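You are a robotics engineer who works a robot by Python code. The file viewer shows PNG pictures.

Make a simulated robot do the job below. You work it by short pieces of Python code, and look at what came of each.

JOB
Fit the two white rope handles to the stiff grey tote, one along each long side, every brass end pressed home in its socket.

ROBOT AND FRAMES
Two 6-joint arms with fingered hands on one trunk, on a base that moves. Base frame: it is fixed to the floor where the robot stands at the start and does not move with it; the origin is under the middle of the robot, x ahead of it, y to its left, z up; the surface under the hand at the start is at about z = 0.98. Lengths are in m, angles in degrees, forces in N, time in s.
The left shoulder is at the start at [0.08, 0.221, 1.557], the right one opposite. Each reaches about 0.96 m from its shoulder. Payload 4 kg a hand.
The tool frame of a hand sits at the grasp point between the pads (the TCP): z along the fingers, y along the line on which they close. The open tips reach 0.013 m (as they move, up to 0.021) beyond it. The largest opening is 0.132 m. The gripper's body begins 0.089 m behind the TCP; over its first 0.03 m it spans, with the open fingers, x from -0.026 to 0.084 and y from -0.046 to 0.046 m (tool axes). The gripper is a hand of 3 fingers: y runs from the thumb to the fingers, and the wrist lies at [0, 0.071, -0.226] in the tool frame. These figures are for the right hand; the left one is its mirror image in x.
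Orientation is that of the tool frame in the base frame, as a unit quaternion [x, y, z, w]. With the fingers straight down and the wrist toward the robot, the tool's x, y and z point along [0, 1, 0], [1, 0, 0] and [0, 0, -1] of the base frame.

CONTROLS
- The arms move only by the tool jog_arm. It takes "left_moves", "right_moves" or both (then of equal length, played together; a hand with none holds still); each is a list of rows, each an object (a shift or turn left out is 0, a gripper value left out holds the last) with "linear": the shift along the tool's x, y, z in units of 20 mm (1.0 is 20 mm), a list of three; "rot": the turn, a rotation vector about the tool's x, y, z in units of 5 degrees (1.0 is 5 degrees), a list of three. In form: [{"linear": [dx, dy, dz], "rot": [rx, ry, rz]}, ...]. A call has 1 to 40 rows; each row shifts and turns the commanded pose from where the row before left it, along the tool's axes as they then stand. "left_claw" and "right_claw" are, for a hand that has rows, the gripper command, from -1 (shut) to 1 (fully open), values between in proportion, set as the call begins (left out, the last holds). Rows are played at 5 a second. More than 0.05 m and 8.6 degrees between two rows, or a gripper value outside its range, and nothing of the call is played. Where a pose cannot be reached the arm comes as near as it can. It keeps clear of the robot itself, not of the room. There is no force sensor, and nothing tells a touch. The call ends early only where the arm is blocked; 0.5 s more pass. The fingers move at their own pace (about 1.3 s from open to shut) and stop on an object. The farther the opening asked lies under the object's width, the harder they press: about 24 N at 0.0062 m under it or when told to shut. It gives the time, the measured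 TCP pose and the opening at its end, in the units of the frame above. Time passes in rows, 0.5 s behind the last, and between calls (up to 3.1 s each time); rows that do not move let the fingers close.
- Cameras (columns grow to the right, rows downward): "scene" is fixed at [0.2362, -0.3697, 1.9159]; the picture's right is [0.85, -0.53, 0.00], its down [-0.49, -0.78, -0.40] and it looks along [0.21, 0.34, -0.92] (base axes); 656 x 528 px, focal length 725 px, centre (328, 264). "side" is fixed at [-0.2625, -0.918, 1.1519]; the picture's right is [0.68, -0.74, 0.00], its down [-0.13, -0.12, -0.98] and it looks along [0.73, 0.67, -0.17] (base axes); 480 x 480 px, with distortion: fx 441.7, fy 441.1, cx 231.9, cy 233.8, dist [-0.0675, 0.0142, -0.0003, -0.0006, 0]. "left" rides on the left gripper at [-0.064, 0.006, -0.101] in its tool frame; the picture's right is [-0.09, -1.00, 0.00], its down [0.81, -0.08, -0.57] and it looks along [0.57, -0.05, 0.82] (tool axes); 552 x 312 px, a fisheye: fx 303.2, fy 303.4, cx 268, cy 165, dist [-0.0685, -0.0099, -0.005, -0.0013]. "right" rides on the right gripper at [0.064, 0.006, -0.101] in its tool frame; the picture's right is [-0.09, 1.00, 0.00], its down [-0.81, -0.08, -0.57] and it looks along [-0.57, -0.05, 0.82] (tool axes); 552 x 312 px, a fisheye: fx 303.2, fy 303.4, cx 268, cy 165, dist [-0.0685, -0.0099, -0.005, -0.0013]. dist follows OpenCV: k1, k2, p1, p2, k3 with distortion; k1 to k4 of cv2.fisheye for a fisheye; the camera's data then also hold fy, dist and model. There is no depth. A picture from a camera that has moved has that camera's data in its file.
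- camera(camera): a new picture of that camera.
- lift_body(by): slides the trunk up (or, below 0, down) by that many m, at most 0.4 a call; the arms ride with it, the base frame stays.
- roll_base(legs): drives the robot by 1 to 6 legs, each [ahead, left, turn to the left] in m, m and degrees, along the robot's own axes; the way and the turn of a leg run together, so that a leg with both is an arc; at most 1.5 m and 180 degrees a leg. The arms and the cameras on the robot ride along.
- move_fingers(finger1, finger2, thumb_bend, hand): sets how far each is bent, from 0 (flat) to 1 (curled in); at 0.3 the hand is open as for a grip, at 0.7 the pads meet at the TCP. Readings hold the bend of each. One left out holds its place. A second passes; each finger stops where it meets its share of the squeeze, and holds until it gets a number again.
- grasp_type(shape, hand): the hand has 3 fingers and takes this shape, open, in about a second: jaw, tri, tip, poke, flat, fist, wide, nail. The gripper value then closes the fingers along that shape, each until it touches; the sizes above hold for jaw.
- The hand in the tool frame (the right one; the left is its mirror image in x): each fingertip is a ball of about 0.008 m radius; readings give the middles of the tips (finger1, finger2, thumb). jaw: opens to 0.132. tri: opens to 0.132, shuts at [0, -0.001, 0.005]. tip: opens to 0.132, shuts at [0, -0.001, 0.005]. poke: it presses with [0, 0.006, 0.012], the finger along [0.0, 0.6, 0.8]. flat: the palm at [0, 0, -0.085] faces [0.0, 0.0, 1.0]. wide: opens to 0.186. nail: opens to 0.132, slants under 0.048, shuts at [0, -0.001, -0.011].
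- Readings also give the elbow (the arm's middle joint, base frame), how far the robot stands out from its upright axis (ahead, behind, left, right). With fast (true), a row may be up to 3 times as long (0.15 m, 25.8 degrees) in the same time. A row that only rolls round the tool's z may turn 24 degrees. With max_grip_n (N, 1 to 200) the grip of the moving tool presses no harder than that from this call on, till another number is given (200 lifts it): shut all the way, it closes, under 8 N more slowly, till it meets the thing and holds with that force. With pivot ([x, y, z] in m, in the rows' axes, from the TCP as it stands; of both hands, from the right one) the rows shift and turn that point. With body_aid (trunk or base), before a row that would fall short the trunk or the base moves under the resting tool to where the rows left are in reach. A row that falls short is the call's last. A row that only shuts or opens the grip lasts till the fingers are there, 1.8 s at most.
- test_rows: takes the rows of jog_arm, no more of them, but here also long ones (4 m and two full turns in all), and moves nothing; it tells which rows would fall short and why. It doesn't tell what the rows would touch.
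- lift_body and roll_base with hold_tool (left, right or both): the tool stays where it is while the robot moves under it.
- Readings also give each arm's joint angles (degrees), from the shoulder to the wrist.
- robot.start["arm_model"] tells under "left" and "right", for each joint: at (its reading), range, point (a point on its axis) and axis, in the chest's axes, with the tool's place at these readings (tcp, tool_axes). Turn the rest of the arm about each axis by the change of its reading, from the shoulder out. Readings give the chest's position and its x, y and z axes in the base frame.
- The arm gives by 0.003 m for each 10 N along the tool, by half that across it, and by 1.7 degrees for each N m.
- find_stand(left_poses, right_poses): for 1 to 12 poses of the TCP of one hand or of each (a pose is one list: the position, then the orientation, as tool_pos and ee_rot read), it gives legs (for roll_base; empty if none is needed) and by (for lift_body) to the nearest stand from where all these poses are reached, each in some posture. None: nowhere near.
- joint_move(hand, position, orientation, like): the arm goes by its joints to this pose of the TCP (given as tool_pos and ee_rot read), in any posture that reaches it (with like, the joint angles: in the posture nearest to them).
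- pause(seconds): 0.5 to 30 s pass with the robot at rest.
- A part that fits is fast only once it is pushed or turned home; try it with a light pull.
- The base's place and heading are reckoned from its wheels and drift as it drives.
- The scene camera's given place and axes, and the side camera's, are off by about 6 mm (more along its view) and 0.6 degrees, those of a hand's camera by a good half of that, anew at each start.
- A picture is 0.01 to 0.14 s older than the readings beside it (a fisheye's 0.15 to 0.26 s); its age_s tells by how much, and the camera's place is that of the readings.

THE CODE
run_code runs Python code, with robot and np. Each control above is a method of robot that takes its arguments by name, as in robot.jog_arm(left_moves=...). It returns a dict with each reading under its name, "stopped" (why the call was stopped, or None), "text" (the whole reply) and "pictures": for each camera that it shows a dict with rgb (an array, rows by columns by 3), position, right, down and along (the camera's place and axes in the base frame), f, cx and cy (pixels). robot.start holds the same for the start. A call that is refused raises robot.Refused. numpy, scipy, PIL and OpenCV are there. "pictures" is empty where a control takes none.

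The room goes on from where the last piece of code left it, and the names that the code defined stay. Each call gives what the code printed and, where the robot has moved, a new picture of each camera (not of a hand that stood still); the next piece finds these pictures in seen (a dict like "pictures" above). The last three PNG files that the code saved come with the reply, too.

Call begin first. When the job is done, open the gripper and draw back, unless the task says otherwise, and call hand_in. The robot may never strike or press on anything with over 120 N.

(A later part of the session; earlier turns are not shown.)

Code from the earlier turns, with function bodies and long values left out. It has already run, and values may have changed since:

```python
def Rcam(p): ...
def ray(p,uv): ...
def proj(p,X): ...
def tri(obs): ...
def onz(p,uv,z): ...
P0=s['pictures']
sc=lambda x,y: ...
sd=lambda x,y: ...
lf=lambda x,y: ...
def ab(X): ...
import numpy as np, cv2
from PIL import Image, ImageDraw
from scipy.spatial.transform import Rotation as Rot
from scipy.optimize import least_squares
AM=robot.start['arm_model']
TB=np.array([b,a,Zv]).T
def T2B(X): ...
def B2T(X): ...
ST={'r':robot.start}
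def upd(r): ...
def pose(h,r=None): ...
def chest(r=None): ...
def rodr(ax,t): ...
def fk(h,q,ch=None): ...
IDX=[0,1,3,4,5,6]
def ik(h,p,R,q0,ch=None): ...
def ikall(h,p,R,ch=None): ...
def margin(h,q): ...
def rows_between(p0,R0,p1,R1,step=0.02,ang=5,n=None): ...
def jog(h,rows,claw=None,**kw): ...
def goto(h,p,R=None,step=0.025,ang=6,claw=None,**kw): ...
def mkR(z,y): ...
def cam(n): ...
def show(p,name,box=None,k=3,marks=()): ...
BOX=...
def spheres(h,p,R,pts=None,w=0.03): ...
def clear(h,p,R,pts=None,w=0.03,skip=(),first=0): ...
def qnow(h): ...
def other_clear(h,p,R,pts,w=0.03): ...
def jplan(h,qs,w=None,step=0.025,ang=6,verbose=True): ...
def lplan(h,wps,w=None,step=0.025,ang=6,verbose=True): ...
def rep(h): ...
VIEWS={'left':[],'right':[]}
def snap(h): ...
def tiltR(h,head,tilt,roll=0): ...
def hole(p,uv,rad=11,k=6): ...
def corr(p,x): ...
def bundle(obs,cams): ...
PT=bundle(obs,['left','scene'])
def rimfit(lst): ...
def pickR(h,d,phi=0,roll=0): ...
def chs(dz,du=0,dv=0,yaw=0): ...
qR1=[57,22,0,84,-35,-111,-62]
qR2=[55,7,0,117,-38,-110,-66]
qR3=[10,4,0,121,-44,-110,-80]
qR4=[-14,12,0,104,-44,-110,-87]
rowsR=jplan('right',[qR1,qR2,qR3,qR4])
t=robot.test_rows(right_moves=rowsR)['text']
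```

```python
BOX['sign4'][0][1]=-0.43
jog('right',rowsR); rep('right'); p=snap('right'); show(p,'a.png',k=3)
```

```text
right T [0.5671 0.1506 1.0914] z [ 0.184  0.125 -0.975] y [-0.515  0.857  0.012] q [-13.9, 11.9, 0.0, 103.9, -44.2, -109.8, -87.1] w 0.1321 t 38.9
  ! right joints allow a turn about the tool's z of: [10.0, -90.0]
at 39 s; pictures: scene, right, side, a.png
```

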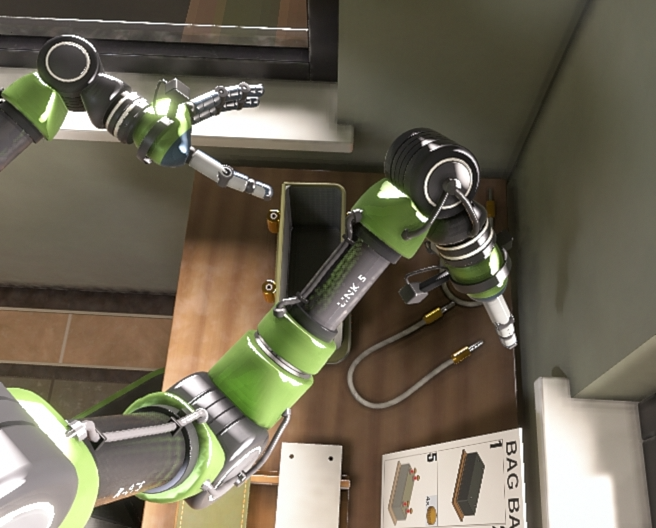

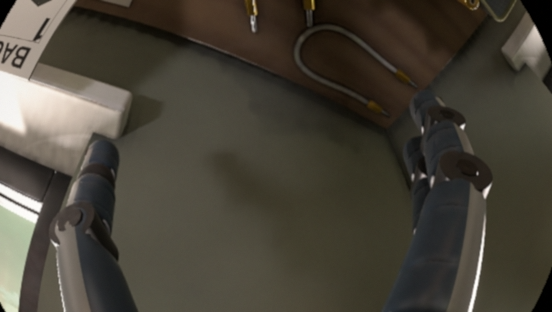

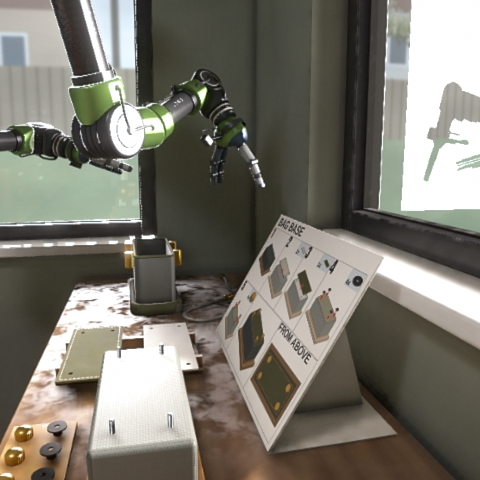

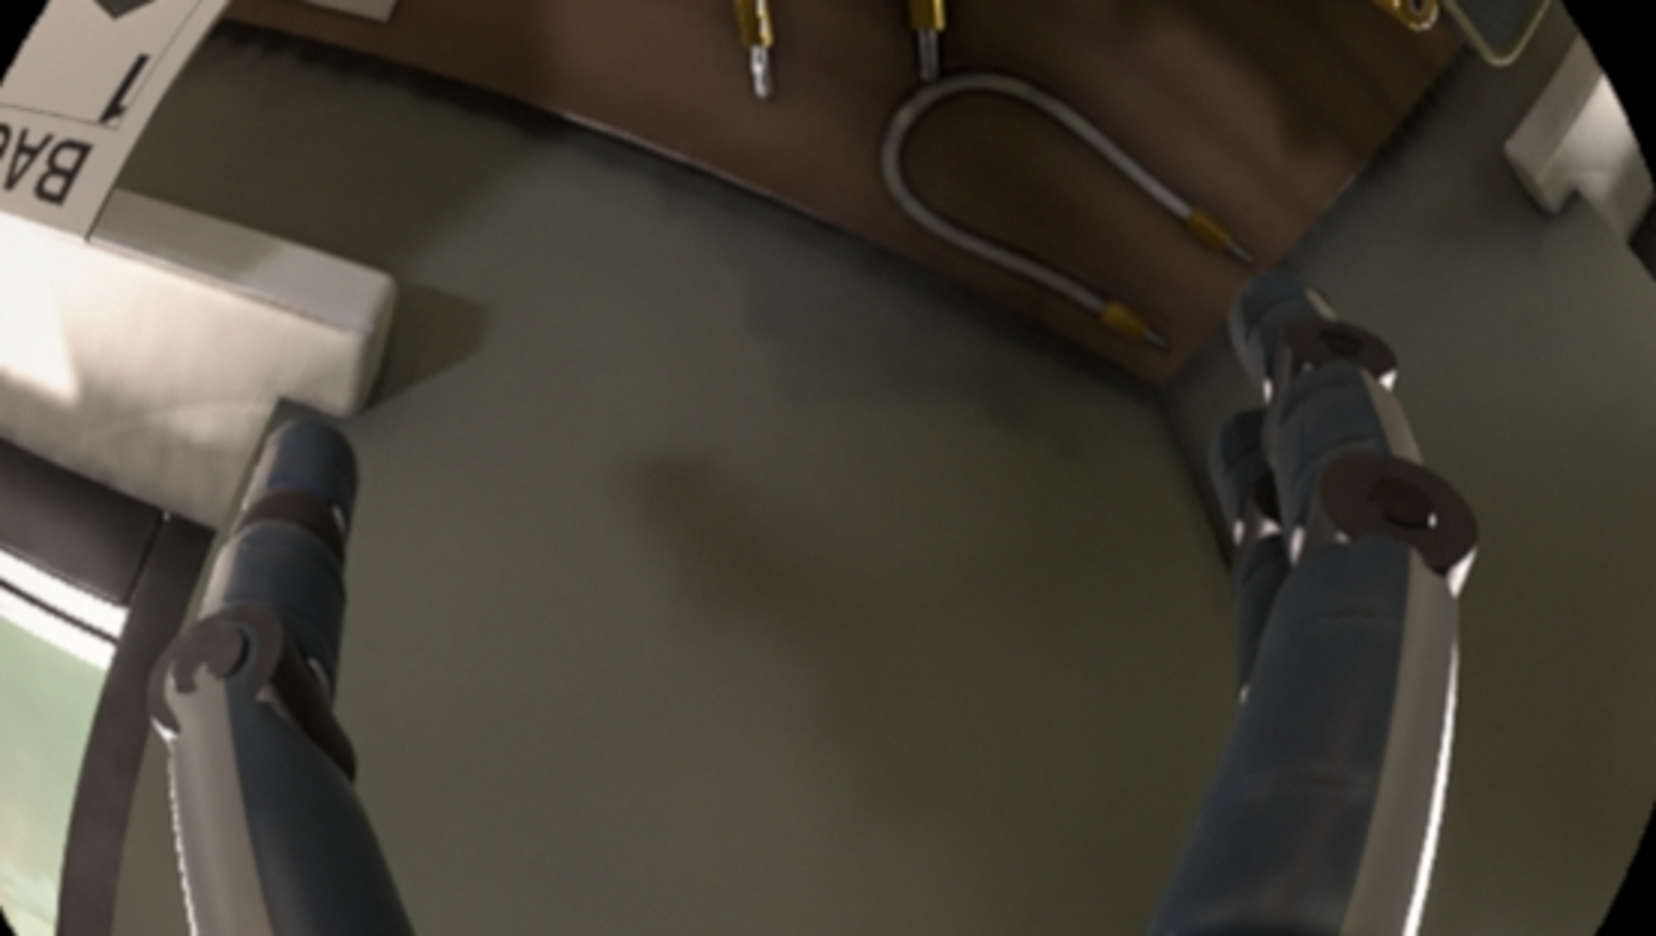

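```python
r=upd(robot.lift_body(by=-0.13)); rep('right'); rep('left'); print(r['chest position'],r['chest axes'])
snap('right')
for hd,ph in ((60,10),(75,10)):
  for k in ('W2','W1'):
    p,R=PT[k]+[0,0,0.02],tiltR('right',hd,ph)
    q,e=ik('right',p,R,[-8,1,0,84,84,-84,0]); f=fk('right',q)
    print(k,hd,ph,q.round(0),round(e,1),clear('right',p,R,f[2],w=0.014),clear('right',p,R,f[2],w=0.014,first=12),other_clear('right',p,R,f[2]))
q1,e=ik('right',PT['W2']+T2B([0.04,-0.04,0.11]),tiltR('right',70,25),[-8,1,0,84,84,-84,0]); print(q1,e)
rows=jplan('right',[q1])
```

```text
right T [0.5662 0.1496 1.0858] z [ 0.184  0.125 -0.975] y [-0.515  0.857  0.012] q [-13.9, 11.8, 0.0, 103.8, -44.1, -109.6, -86.9] w 0.1321 t 39.6
  ! left hand out of reach, approached as far as the arm can: row 1 (row 1: the arm would meet the robot's body; short by 0.124 m and 0.0 degrees)
left T [0.2933 0.3382 1.1159] z [ 0.924  0.127 -0.36 ] y [-0.141  0.99  -0.012] q [16.2, -28.8, 0.0, 123.7, 73.9, -85.0, 20.9] w 0.1319 t 39.6
  ! left hand out of reach, approached as far as the arm can: row 1 (row 1: the arm would meet the robot's body; short by 0.124 m and 0.0 degrees)
[0.0012, 0.0003, 1.5531] [[1.0, 0.0001, -0.0014], [-0.0001, 1.0, -0.0001], [0.0014, 0.0001, 1.0]]
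W2 60 10 [-20.   1.   0.  58. 108. -50. -28.] 0.0 (0.0013, 'tote', 16) (0.0013, 'tote', 16) 0.095
W1 60 10 [ -2. -13.   0.  71.  97. -65. -24.] 0.0 (0.0077, 'tote', 6) (0.016, 'tote', 12) 0.146
W2 75 10 [-12.   7.   0.  50.  94. -70. -26.] 0.0 (0.0013, 'tote', 16) (0.0013, 'tote', 16) 0.11
W1 75 10 [  6.  -5.   0.  65.  84. -84. -24.] 0.0 (0.0089, 'tote', 8) (0.0256, 'tote', 12) 0.163
[ -5.8844  -3.3862   0.      89.3191  71.5595 -73.2636  18.1443] 5.826770620233036e-13
rows 34 min clear (0.0501, 'tote', 8) at 23 start (0.0881, 'sign4', 8) end (0.0968, 'tote', 8) other 0.075
TCP path [[0.562, 0.149, 1.087], [0.545, 0.198, 1.052], [0.521, 0.241, 1.031], [0.498, 0.275, 1.024], [0.482, 0.297, 1.025], [0.473, 0.306, 1.027], [0.468, 0.305, 1.025]]
at 40 s; pictures: scene, right, left, side
```

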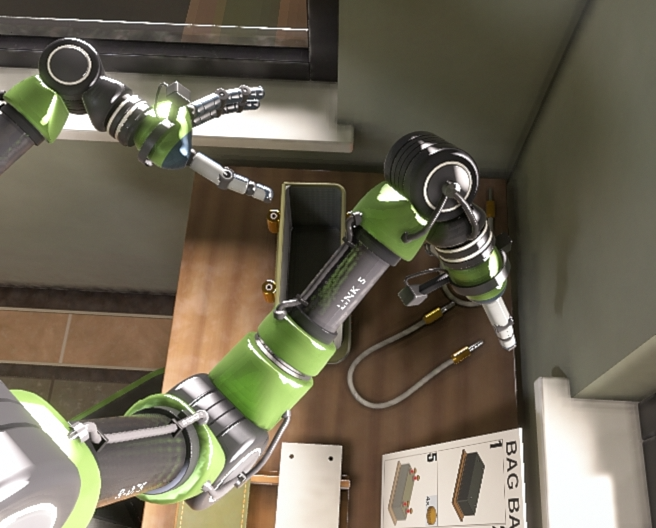

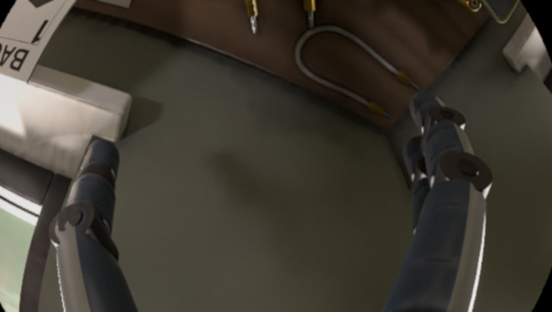

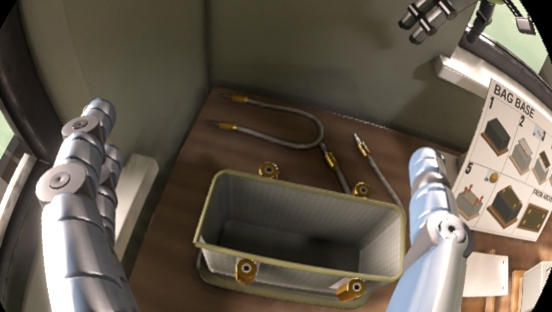

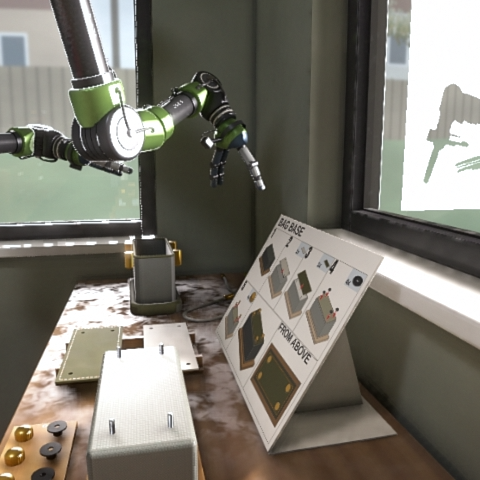

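```python
for q in ([-3,-12,0,124,62,-88,40],[-10,-10,0,126,50,-80,45],[-12,-15,0,128,40,-85,50]):
    f=fk('left',q); print(B2T(f[0]),B2T(f[1][:,2]),B2T(f[2][3]),B2T(f[2][5]))
    rows=jplan('left',[q])
```

```text
[0.3874 0.2991 1.1591] [ 0.8832 -0.0263 -0.4683] [-0.0922  0.2083  1.1783] [0.1939 0.3752 1.2716]
rows 6 min clear (0.0931, 'wallV', 18) at 3 start (0.1016, 'wallV', 18) end (0.1045, 'wallV', 18) other 0.111
TCP path [[0.29, 0.337, 1.118], [0.305, 0.334, 1.122], [0.322, 0.329, 1.127], [0.338, 0.323, 1.133], [0.354, 0.317, 1.141], [0.371, 0.309, 1.149], [0.387, 0.299, 1.159]]
[0.4168 0.3072 1.176 ] [ 0.8843  0.1339 -0.4474] [-0.0824  0.2179  1.1771] [0.2152 0.3458 1.2933]
rows 8 min clear (0.0979, 'wallV', 18) at 2 start (0.1016, 'wallV', 18) end (0.134, 'wallV', 18) other 0.081
TCP path [[0.29, 0.337, 1.118], [0.304, 0.337, 1.119], [0.319, 0.336, 1.123], [0.334, 0.334, 1.127], [0.35, 0.331, 1.134], [0.367, 0.327, 1.142], [0.384, 0.322, 1.152], [0.4, 0.315, 1.163], [0.417, 0.307, 1.176]]
[0.366  0.3039 1.1195] [ 0.7622  0.1987 -0.6161] [-0.1132  0.207   1.1809] [0.194  0.3264 1.28  ]
rows 7 min clear (0.1023, 'wallV', 18) at 1 start (0.1016, 'wallV', 18) end (0.1534, 'wallV', 18) other 0.111
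TCP path [[0.29, 0.337, 1.118], [0.3, 0.331, 1.112], [0.311, 0.326, 1.107], [0.321, 0.321, 1.105], [0.332, 0.317, 1.105], [0.343, 0.313, 1.108], [0.354, 0.309, 1.112], [0.366, 0.304, 1.12]]
at 40 s; pictures: none, as the robot has not moved
```

```python
rows=jplan('left',[[-10,-16,0,129,44,-87,46]]); jog('left',rows); rep('left')
r=upd(robot.lift_body(by=-0.12)); rep('right'); rep('left'); print(r['chest position'],r['chest axes'])
```

```text
rows 6 min clear (0.1025, 'wallV', 18) at 1 start (0.1016, 'wallV', 18) end (0.1472, 'wallV', 18) other 0.118
TCP path [[0.29, 0.337, 1.118], [0.301, 0.329, 1.114], [0.313, 0.322, 1.112], [0.324, 0.315, 1.112], [0.336, 0.309, 1.114], [0.348, 0.303, 1.119], [0.36, 0.296, 1.127]]
left T [0.3656 0.2976 1.1243] z [ 0.79   0.141 -0.597] y [0.047 0.956 0.288] q [-10.2, -15.9, 0.0, 128.7, 43.8, -86.7, 45.9] w 0.1319 t 42.0
  ! left joints allow a turn about the tool's z of: [240.0, -100.0]
right T [0.5657 0.1493 0.9647] z [ 0.184  0.125 -0.975] y [-0.515  0.857  0.012] q [-13.9, 11.9, 0.0, 104.2, -44.2, -110.0, -87.3] w 0.1321 t 44.0
left T [0.3654 0.2954 1.0049] z [ 0.79   0.142 -0.596] y [0.045 0.957 0.288] q [-10.4, -15.8, 0.0, 129.3, 43.7, -87.1, 46.4] w 0.1319 t 44.0
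[0.0026, 0.0004, 1.4303] [[1.0, 0.0001, -0.0019], [-0.0001, 1.0, -0.0001], [0.0019, 0.0001, 1.0]]
at 44 s; pictures: scene, right, left, side
```

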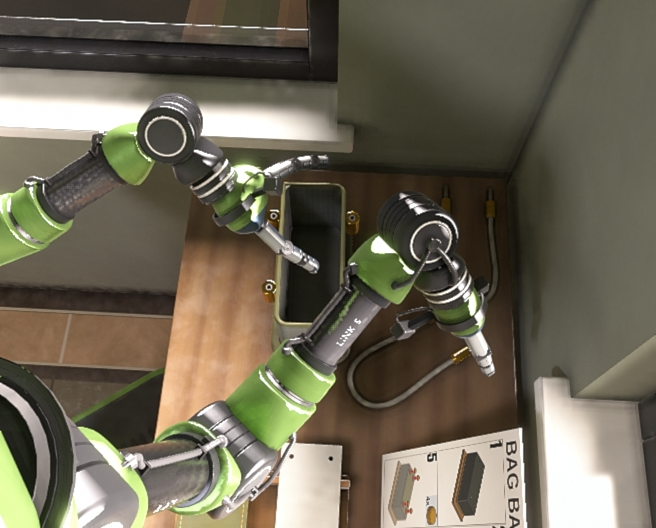

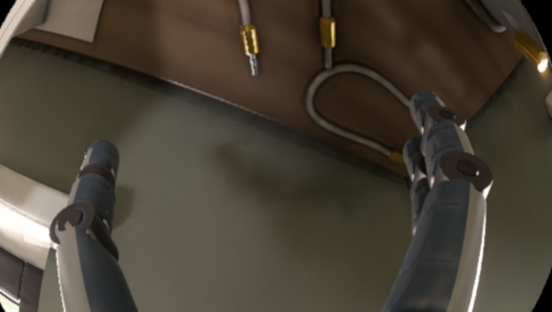

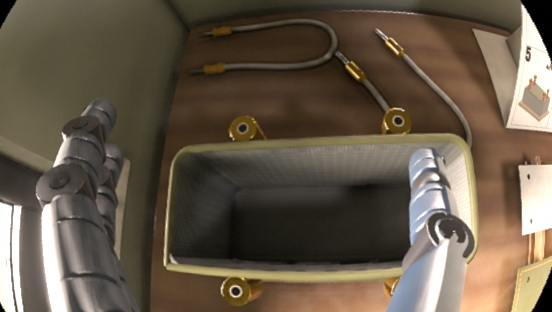

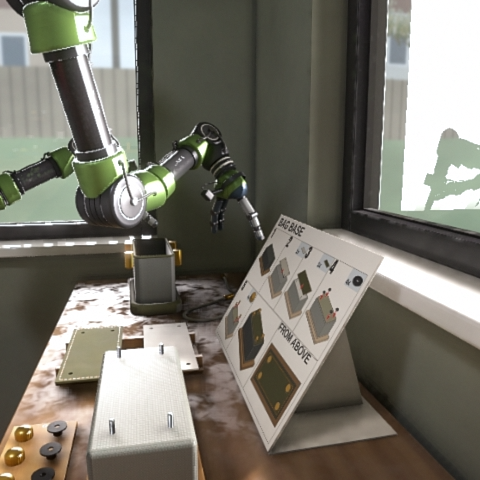

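```python
lib4=r'''
CAMT={}
for h in ('left','right'):
    p=robot.start['pictures'][h]; pt,Rt=pose(h,robot.start)
    CAMT[h]=(Rt.T@(p['position']-pt),Rt.T@Rcam(p))
def vcam(h,p,R):
    q={k:v for k,v in robot.start['pictures'][h].items() if k!='rgb'}
    q['position']=p+R@CAMT[h][0]; q['right'],q['down'],q['along']=(R@CAMT[h][1]).T
    return q
def observer(h,tgt,az,avoid,seeds,w=0.132,el=28,gap=0.035,q2min=-32,q1max=2):
    D=np.vstack([a_[0] for a_ in avoid]); r2=np.concatenate([a_[1] for a_ in avoid])
    rg=np.array(AM[h]['range'],float)[IDX]; lo=rg[:,0]+8; hi=rg[:,1]-8; lo[1]=q2min
    if h=='left': hi[0]=q1max
    else: lo[0]=-q1max
    def ev(x):
        q=np.zeros(7); q[IDX]=x; p,R,pts=fk(h,q); c=vcam(h,p,R); uv=proj(c,tgt)
        d=B2T(tgt-c['position']); dist=np.linalg.norm(d)
        A=np.degrees(np.arctan2(d[1],d[0])); E=np.degrees(np.arcsin(-d[2]/dist))
        C,r1=spheres(h,p,R,pts,w); oc=(np.linalg.norm(C[:,None]-D[None],axis=2)-r1[:,None]-r2[None]).min()
        Ct=C@TB; cl=min((np.linalg.norm(np.maximum(0,np.maximum(np.array(l)-Ct,Ct-np.array(u))),axis=1)-r1).min() for l,u in BOX.values())
        return q,p,R,uv,dist,A,E,oc,cl
    def f(x):
        q,p,R,uv,dist,A,E,oc,cl=ev(x); pos=lambda t:max(0,t)
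        return [dist*20,((A-az+180)%360-180)/20,pos(E-el)/3,pos(10-E)/3,pos(abs(uv[0]-268)-105)/5,pos(abs(uv[1]-160)-115)/5,pos(gap-oc)*500,pos(0.025-cl)*500]
    out=[]
    for q0 in seeds:
        o=least_squares(f,np.clip(np.array(q0,float)[IDX],lo+.1,hi-.1),bounds=(lo,hi),max_nfev=80,diff_step=1e-3)
        q,p,R,uv,dist,A,E,oc,cl=ev(o.x); out.append((o.cost,q))
        print('cost %.1f'%o.cost,q.round(0),'tcp',B2T(p).round(3),'uv',uv.round(0),'d %.3f az %.0f el %.0f other %.3f world %.3f'%(dist,A,E,oc,cl))
    return [q for c,q in sorted(out,key=lambda t:t[0])]
def armsph(h,p,R,q0,w=0.02):
    q,e=ik(h,p,R,q0); return spheres(h,p,R,fk(h,q)[2],w)
'''
exec(lib4)
qi=[-8,1,0,84,84,-84,0]
av=[armsph('right',PT['W2']+[0,0,dz],tiltR('right',80,12),qi) for dz in (0.02,0.09)]
seeds=[[0,-30,0,115,60,-70,20],[0,-25,0,115,60,-60,100],[0,-25,0,120,20,-60,150],[0,-25,0,115,60,-70,-60],[-10,-16,0,129,44,-87,46]]
oW2=observer('left',PT['W2'],-10,av,seeds)
av=[armsph('right',PT['W1']+[0,0,dz],tiltR('right',75,12),qi) for dz in (0.02,0.09)]
oW1=observer('left',PT['W1'],-15,av,seeds)
```

```text
cost 147.5 [ -8. -27.   0. 115.  54. -66.   7.] tcp [0.332 0.272 0.92 ] uv [179.  79.] d 0.215 az 31 el 28 other 0.035 world -0.008
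cost 157.1 [  0. -18.   0. 115.  61. -49.  90.] tcp [0.353 0.38  0.921] uv [376. 149.] d 0.183 az -35 el 38 other 0.009 world 0.004
cost 9.1 [-10. -20.   0. 119.  14. -32. 154.] tcp [0.331 0.391 0.916] uv [370. 223.] d 0.205 az -30 el 30 other 0.038 world 0.025
cost 22.0 [ -2. -26.   0. 115.  68. -75. -38.] tcp [0.332 0.228 1.005] uv [232. 277.] d 0.273 az 31 el 29 other 0.029 world 0.025
cost 12.4 [-12. -25.   0. 125.  28. -88.  16.] tcp [0.301 0.286 0.917] uv [162.  44.] d 0.225 az 32 el 28 other 0.039 world 0.025
cost 12.0 [  1. -30.   0. 115.  66. -84.  -5.] tcp [0.291 0.23  0.936] uv [252.  49.] d 0.240 az -3 el 29 other 0.076 world 0.024
cost 10.6 [ -1. -22.   0. 116.  73. -54. 111.] tcp [0.327 0.276 0.921] uv [374. 126.] d 0.214 az -47 el 21 other 0.035 world 0.025
cost 9.6 [-21. -21.   0. 123.  17. -42. 162.] tcp [0.336 0.277 0.922] uv [373. 197.] d 0.206 az -43 el 30 other 0.035 world 0.025
cost 13.3 [  2. -30.   0. 116.  70. -71. -24.] tcp [0.317 0.266 0.986] uv [360. 130.] d 0.246 az -6 el 32 other 0.041 world 0.024
cost 21.9 [  2. -22.   0. 120.  62. -87.  31.] tcp [0.325 0.295 0.952] uv [372.  54.] d 0.223 az -28 el 42 other 0.045 world 0.024
at 44 s; pictures: none, as the robot has not moved
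```

```python
qLpark=[-4,-31,0,128,50,-72,22]
f=fk('left',qLpark); print(B2T(f[0]),B2T(f[1][:,2]),B2T(f[2][3]),B2T(f[2][5]))
rows=jplan('left',[qLpark]); print(robot.test_rows(left_moves=rows)['text'])
def plugpose(h,s_,e_,phi,roll=0,back=0.003,up=0.0):
    d=(s_-e_); d[2]=0; d/=np.linalg.norm(d); R=pickR(h,B2T(d),phi,roll)
    c=(s_+e_)/2-d*back+np.array([0,0,up])
    return c-R[:,2]*0.0045,R
for roll in (3,-3):
    p,R=plugpose('right',PT['B2s'],PT['B2e'],10,roll)
    print(roll,[ (p+R@np.array(t))[2].round(4) for t in ([0.012,0.015,0.0045],[-0.012,0.015,0.0045],[0,-0.015,0.0045])])
rowsR=lplan('right',[(p+[0,0,0.06],R),(p,R)],w=0.035)
```

```text
[0.3044 0.2969 0.9698] [ 0.8813  0.1921 -0.4317] [-0.1961  0.1512  1.0891] [0.1042 0.3193 1.0933]
rows 4 min clear (0.0193, 'tote', 8) at 4 start (0.0609, 'tote', 8) end (0.0193, 'tote', 8) other 0.116
TCP path [[0.362, 0.296, 1.006], [0.349, 0.296, 0.996], [0.336, 0.296, 0.986], [0.321, 0.297, 0.977], [0.304, 0.297, 0.97]]
every row is in reach
left fingertips at the last pose, as now bent (base frame): [[0.465, 0.13, 1.003], [0.459, 0.143, 0.983], [0.388, 0.019, 0.939]]
3 [np.float64(0.7671), np.float64(0.7713), np.float64(0.7708)]
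-3 [np.float64(0.7687), np.float64(0.7729), np.float64(0.7692)]
rows 9 ikerr 0.0 maxdq 5.4 margin 8.1 clear (-0.0028, 'table', 8) at 8 other 0.1 qend [-10.  18.   0.  64. -38. -84. -68.]
at 44 s; pictures: scene, side
```

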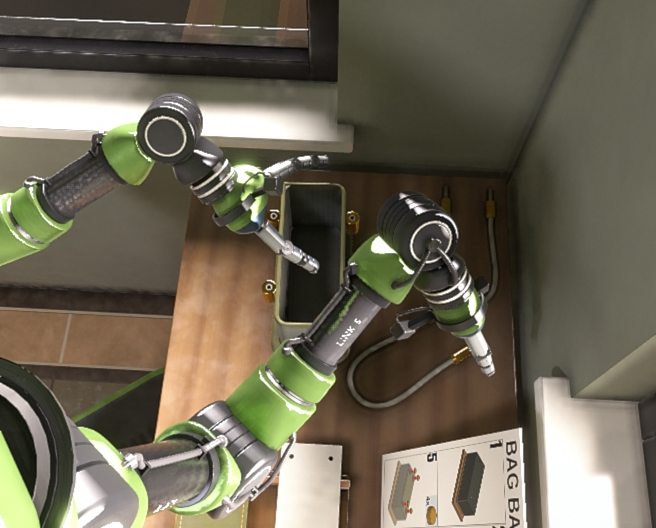

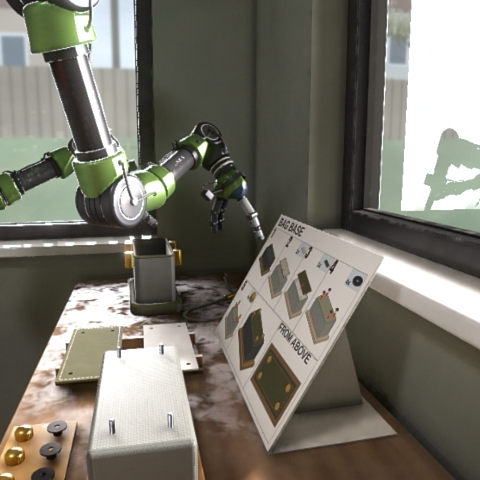

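```python
rows=lplan('left',[(T2B([0.31,0.305,0.995]),tiltR('left',10,20))]); jog('left',rows); rep('left')
def claw(w): return w/0.132*2-1
pG,RG=plugpose('right',PT['B2s'],PT['B2e'],10,-3)
VIEWS['right']=VIEWS['right'][:1]
snap('right')
for i,(dp,Rk) in enumerate([(T2B([-0.04,0.02,0.10]),RG@Rot.from_euler('y',12,degrees=True).as_matrix()),(T2B([0,0,0.045]),RG)]):
    rows=lplan('right',[(pG+dp,Rk)]); jog('right',rows,claw=claw(0.05) if i else None); upd(robot.pause(seconds=0.5)); rep('right')
    p=snap('right'); show(p,'ab'[i]+'.png',k=3,marks=[PT[k] for k in PT])
```

```text
rows 5 ikerr 0.0 maxdq 6.7 margin 18.1 clear (0.0616, 'tote', 8) at 0 other 0.131 qend [  4. -31.   0. 125.  72. -70.  22.]
left T [0.3103 0.3066 0.995 ] z [ 0.926  0.16  -0.341] y [-0.17   0.985 -0.001] q [4.7, -31.5, 0.0, 124.8, 72.8, -71.7, 22.0] w 0.1319 t 45.5
  ! left joints allow a turn about the tool's z of: [250.0, -80.0]
rows 4 ikerr 0.0 maxdq 7.9 margin 5.4 clear (0.054, 'sillU', 9) at 0 other 0.132 qend [ -14.   22.    0.   76.  -37. -107.  -83.]
right T [0.5617 0.1826 0.8755] z [-0.057  0.028 -0.998] y [-0.507  0.86   0.053] q [-13.9, 20.9, 0.0, 77.2, -36.6, -107.8, -82.8] w 0.1321 t 47.3
rows 3 ikerr 0.0 maxdq 6.0 margin 13.0 clear (0.0397, 'table', 8) at 2 other 0.132 qend [-10.  17.   0.  73. -38. -90. -74.]
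right T [0.6045 0.1614 0.8172] z [ 0.124  0.137 -0.983] y [-0.504  0.862  0.057] q [-10.0, 16.3, 0.0, 73.9, -38.0, -90.3, -73.3] w 0.0538 t 48.9
at 49 s; pictures: scene, right, left, side, a.png, b.png
```

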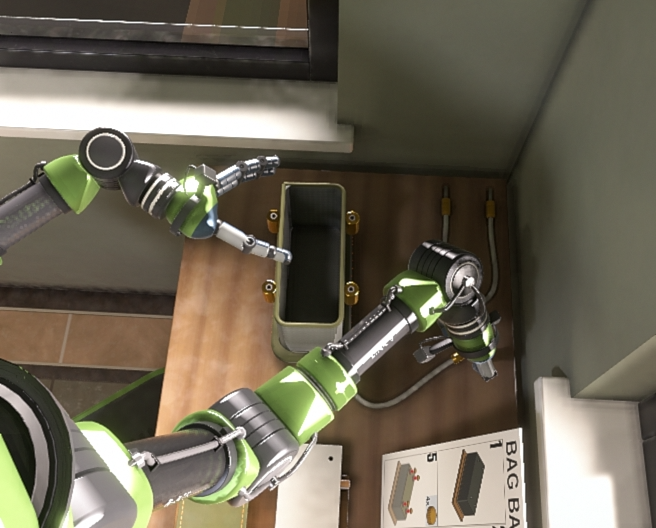

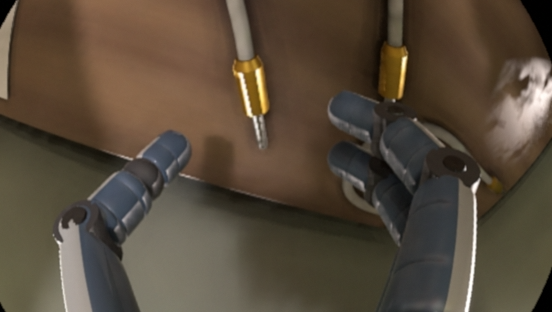

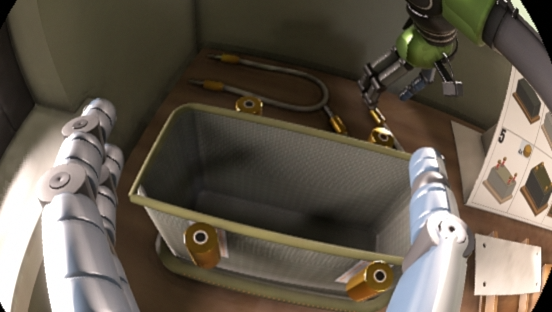

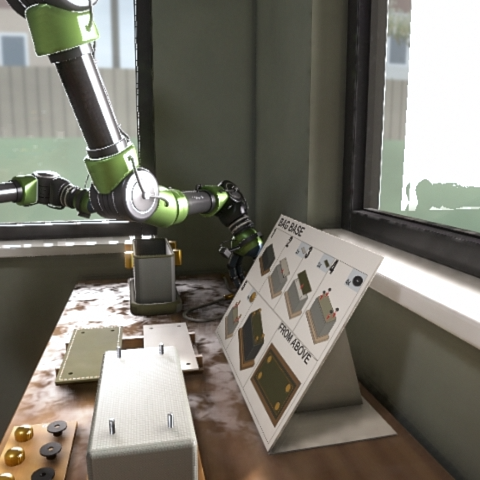

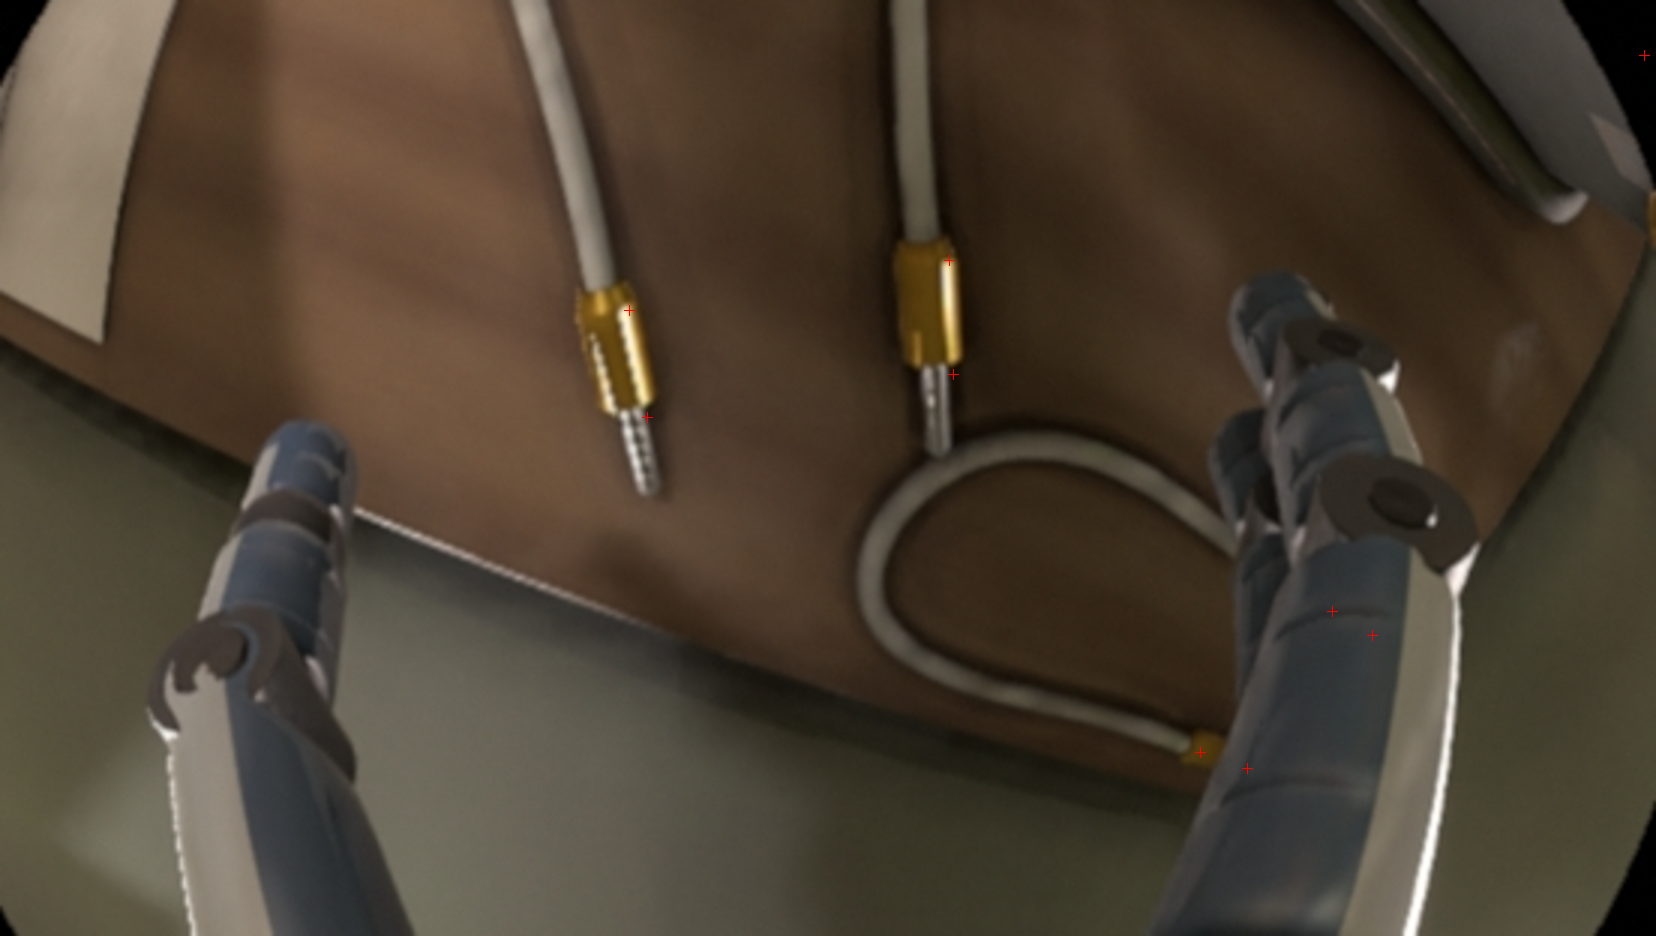

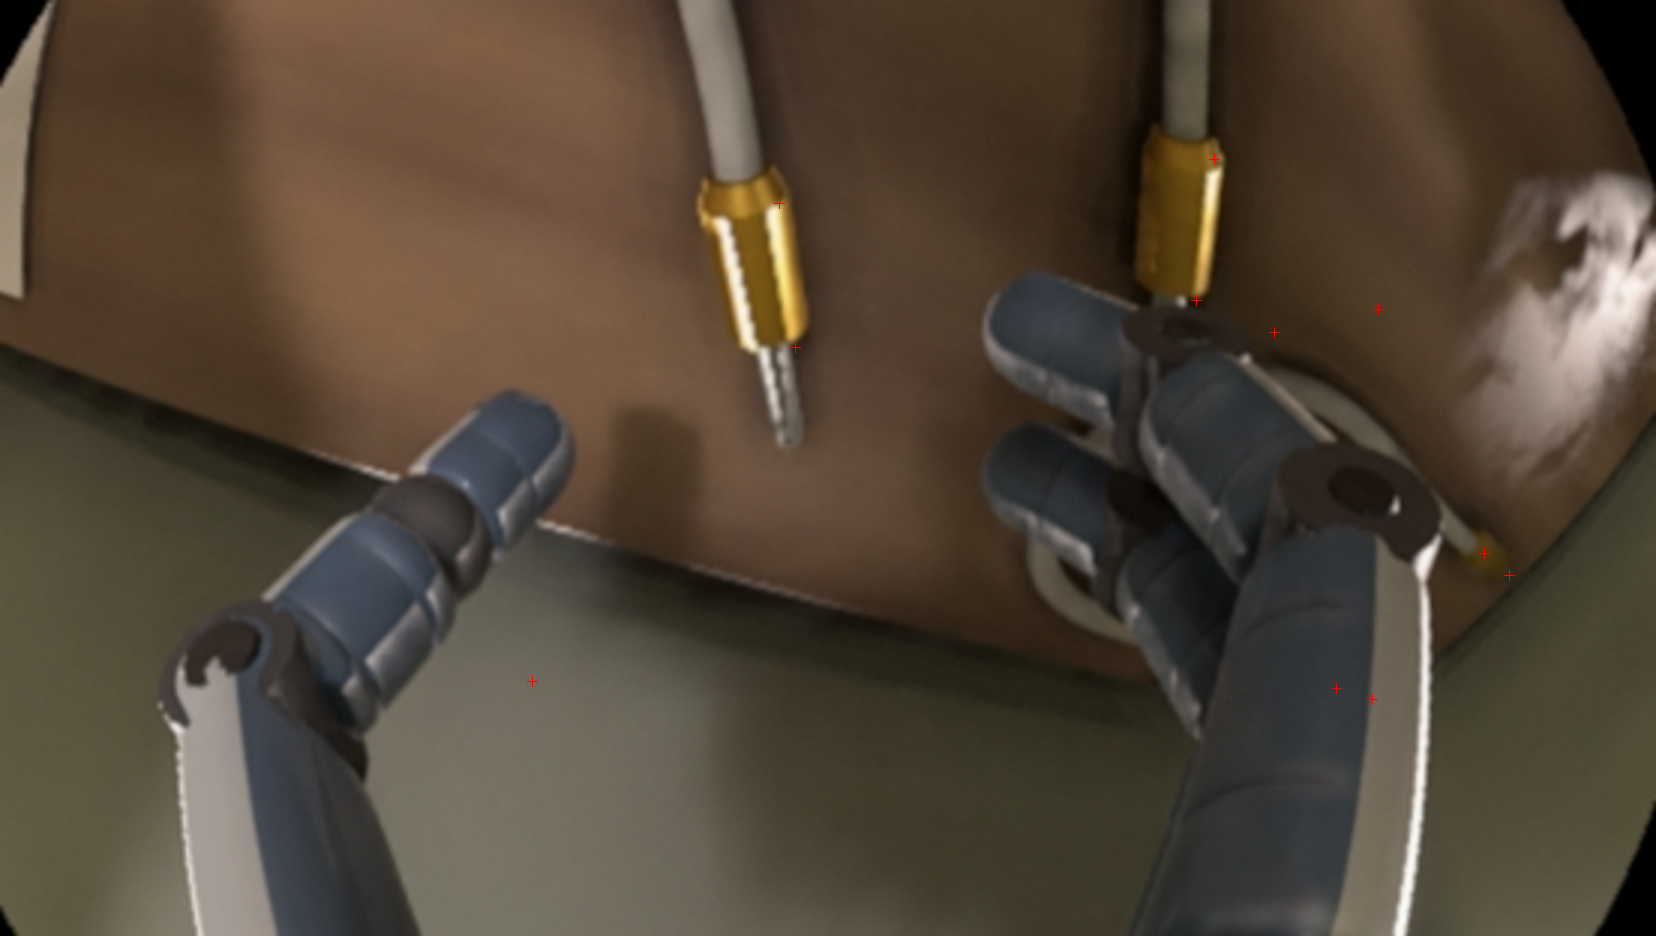

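```python
VIEWS['right'][-1]['tips']=ST['r']['right_fingertips']
rows=lplan('right',[(pG+T2B([-0.03,0.01,0.18]),RG)]); jog('right',rows,claw=1); rep('right')
q1,e=ik('right',PT['W2']+T2B([0.05,-0.06,0.10]),tiltR('right',80,35),qi); print(q1,e)
rows=jplan('right',[q1])
```

```text
rows 6 ikerr 0.0 maxdq 4.4 margin 5.0 clear (0.0611, 'sillU', 12) at 0 other 0.14 qend [ -13.   16.    0.   97.  -41. -110.  -86.]
right T [0.5725 0.171  0.9576] z [ 0.127  0.128 -0.984] y [-0.505  0.862  0.047] q [-13.8, 15.9, 0.0, 97.9, -41.6, -110.9, -85.9] w 0.132 t 50.8
  ! right joints allow a turn about the tool's z of: [0.0, -90.0]
[ -1.3042   3.6138   0.     106.1855  65.6927 -99.5346  41.7578] 3.2168392224089886e-12
rows 27 min clear (0.0416, 'tote', 8) at 21 start (0.056, 'sillU', 9) end (0.0861, 'tote', 8) other 0.07
TCP path [[0.568, 0.17, 0.959], [0.561, 0.211, 0.948], [0.551, 0.244, 0.949], [0.542, 0.267, 0.959], [0.531, 0.28, 0.972], [0.516, 0.284, 0.984], [0.495, 0.283, 0.997]]
at 51 s; pictures: scene, right, side
```

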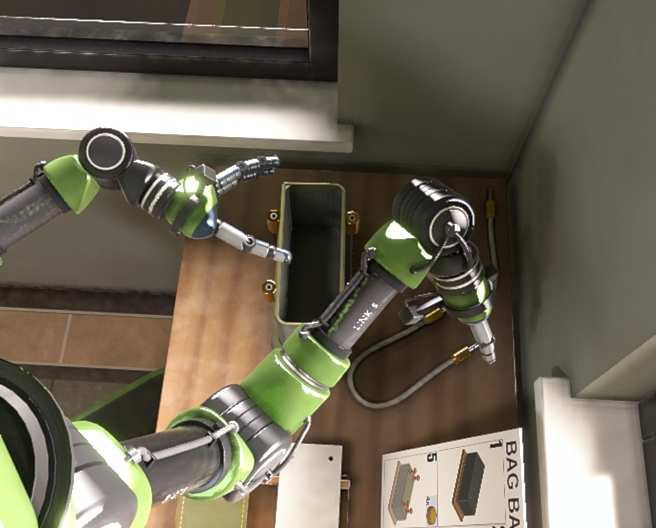

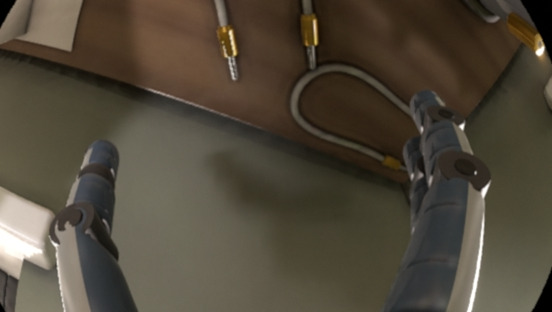

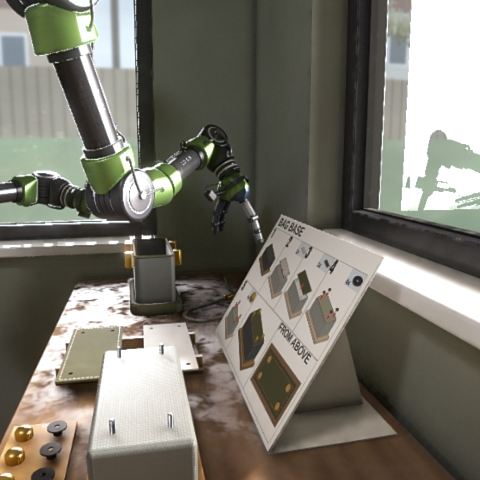

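```python
jog('right',rows); rep('right'); upd(robot.pause(seconds=0.5))
n0=len(VIEWS['right']); snap('right')
for wp in [(PT['W2']+T2B([0.02,0.0,0.055]),tiltR('right',80,12)),(PT['W1']+T2B([0.0,0.0,0.055]),tiltR('right',70,12)),(PT['W1']+T2B([0.02,0.03,0.08]),tiltR('right',45,40))]:
    rows=lplan('right',[wp]); jog('right',rows); rep('right'); upd(robot.pause(seconds=0.5)); snap('right')
    if len(VIEWS['right'])==n0+2: Lx=snap('left'); Sx=cam('side')
ims=[]
for p in VIEWS['right'][n0:]:
    show(p,'t.png',k=2,marks=[PT[k] for k in ('W1','W2','R1','R2')]); ims.append(np.array(Image.open('t.png')))
Image.fromarray(np.vstack(ims[:2])).save('a.png');Image.fromarray(np.vstack(ims[2:])).save('b.png')
show(Lx,'c.png',k=2)
```

```text
right T [0.4784 0.2789 1.0074] z [ 0.134  0.806 -0.576] y [ 0.986 -0.169 -0.008] q [-1.1, 4.0, 0.0, 105.7, 65.8, -100.0, 41.8] w 0.132 t 56.7
  ! right joints allow a turn about the tool's z of: [120.0, -210.0]
rows 4 ikerr 0.0 maxdq 9.4 margin 20.8 clear (0.0413, 'tote', 16) at 3 other 0.045 qend [ -8.   0.   0.  88.  81. -80.   8.]
right T [0.4448 0.3411 0.9661] z [ 0.177  0.963 -0.203] y [ 0.984 -0.18   0.005] q [-8.1, 0.1, 0.0, 89.0, 80.9, -78.9, 8.1] w 0.132 t 58.5
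  ! right joints allow a turn about the tool's z of: [110.0, -190.0]
rows 5 ikerr 0.0 maxdq 3.9 margin 34.2 clear (0.0415, 'tote', 16) at 0 other 0.014 qend [  4. -18.   0. 106.  81. -81.   7.]
right T [0.4205 0.2219 0.9649] z [ 0.329  0.92  -0.212] y [ 0.941 -0.337 -0.001] q [3.2, -18.2, 0.0, 106.3, 80.9, -80.8, 7.4] w 0.132 t 60.5
  ! right joints allow a turn about the tool's z of: [100.0, -230.0]
rows 7 ikerr 0.0 maxdq 10.6 margin 24.4 clear (0.0467, 'tote', 8) at 0 other 0.012 qend [-17. -13.   0. 123.  41. -64.  73.]
right T [0.4415 0.2481 0.9903] z [ 0.542  0.541 -0.643] y [ 0.703 -0.711 -0.006] q [-17.0, -13.8, 0.0, 123.4, 40.7, -63.6, 73.9] w 0.132 t 63.0
  ! right joints allow a turn about the tool's z of: [50.0, -280.0]
at 64 s; pictures: scene, right, side, a.png, b.png, c.png
```

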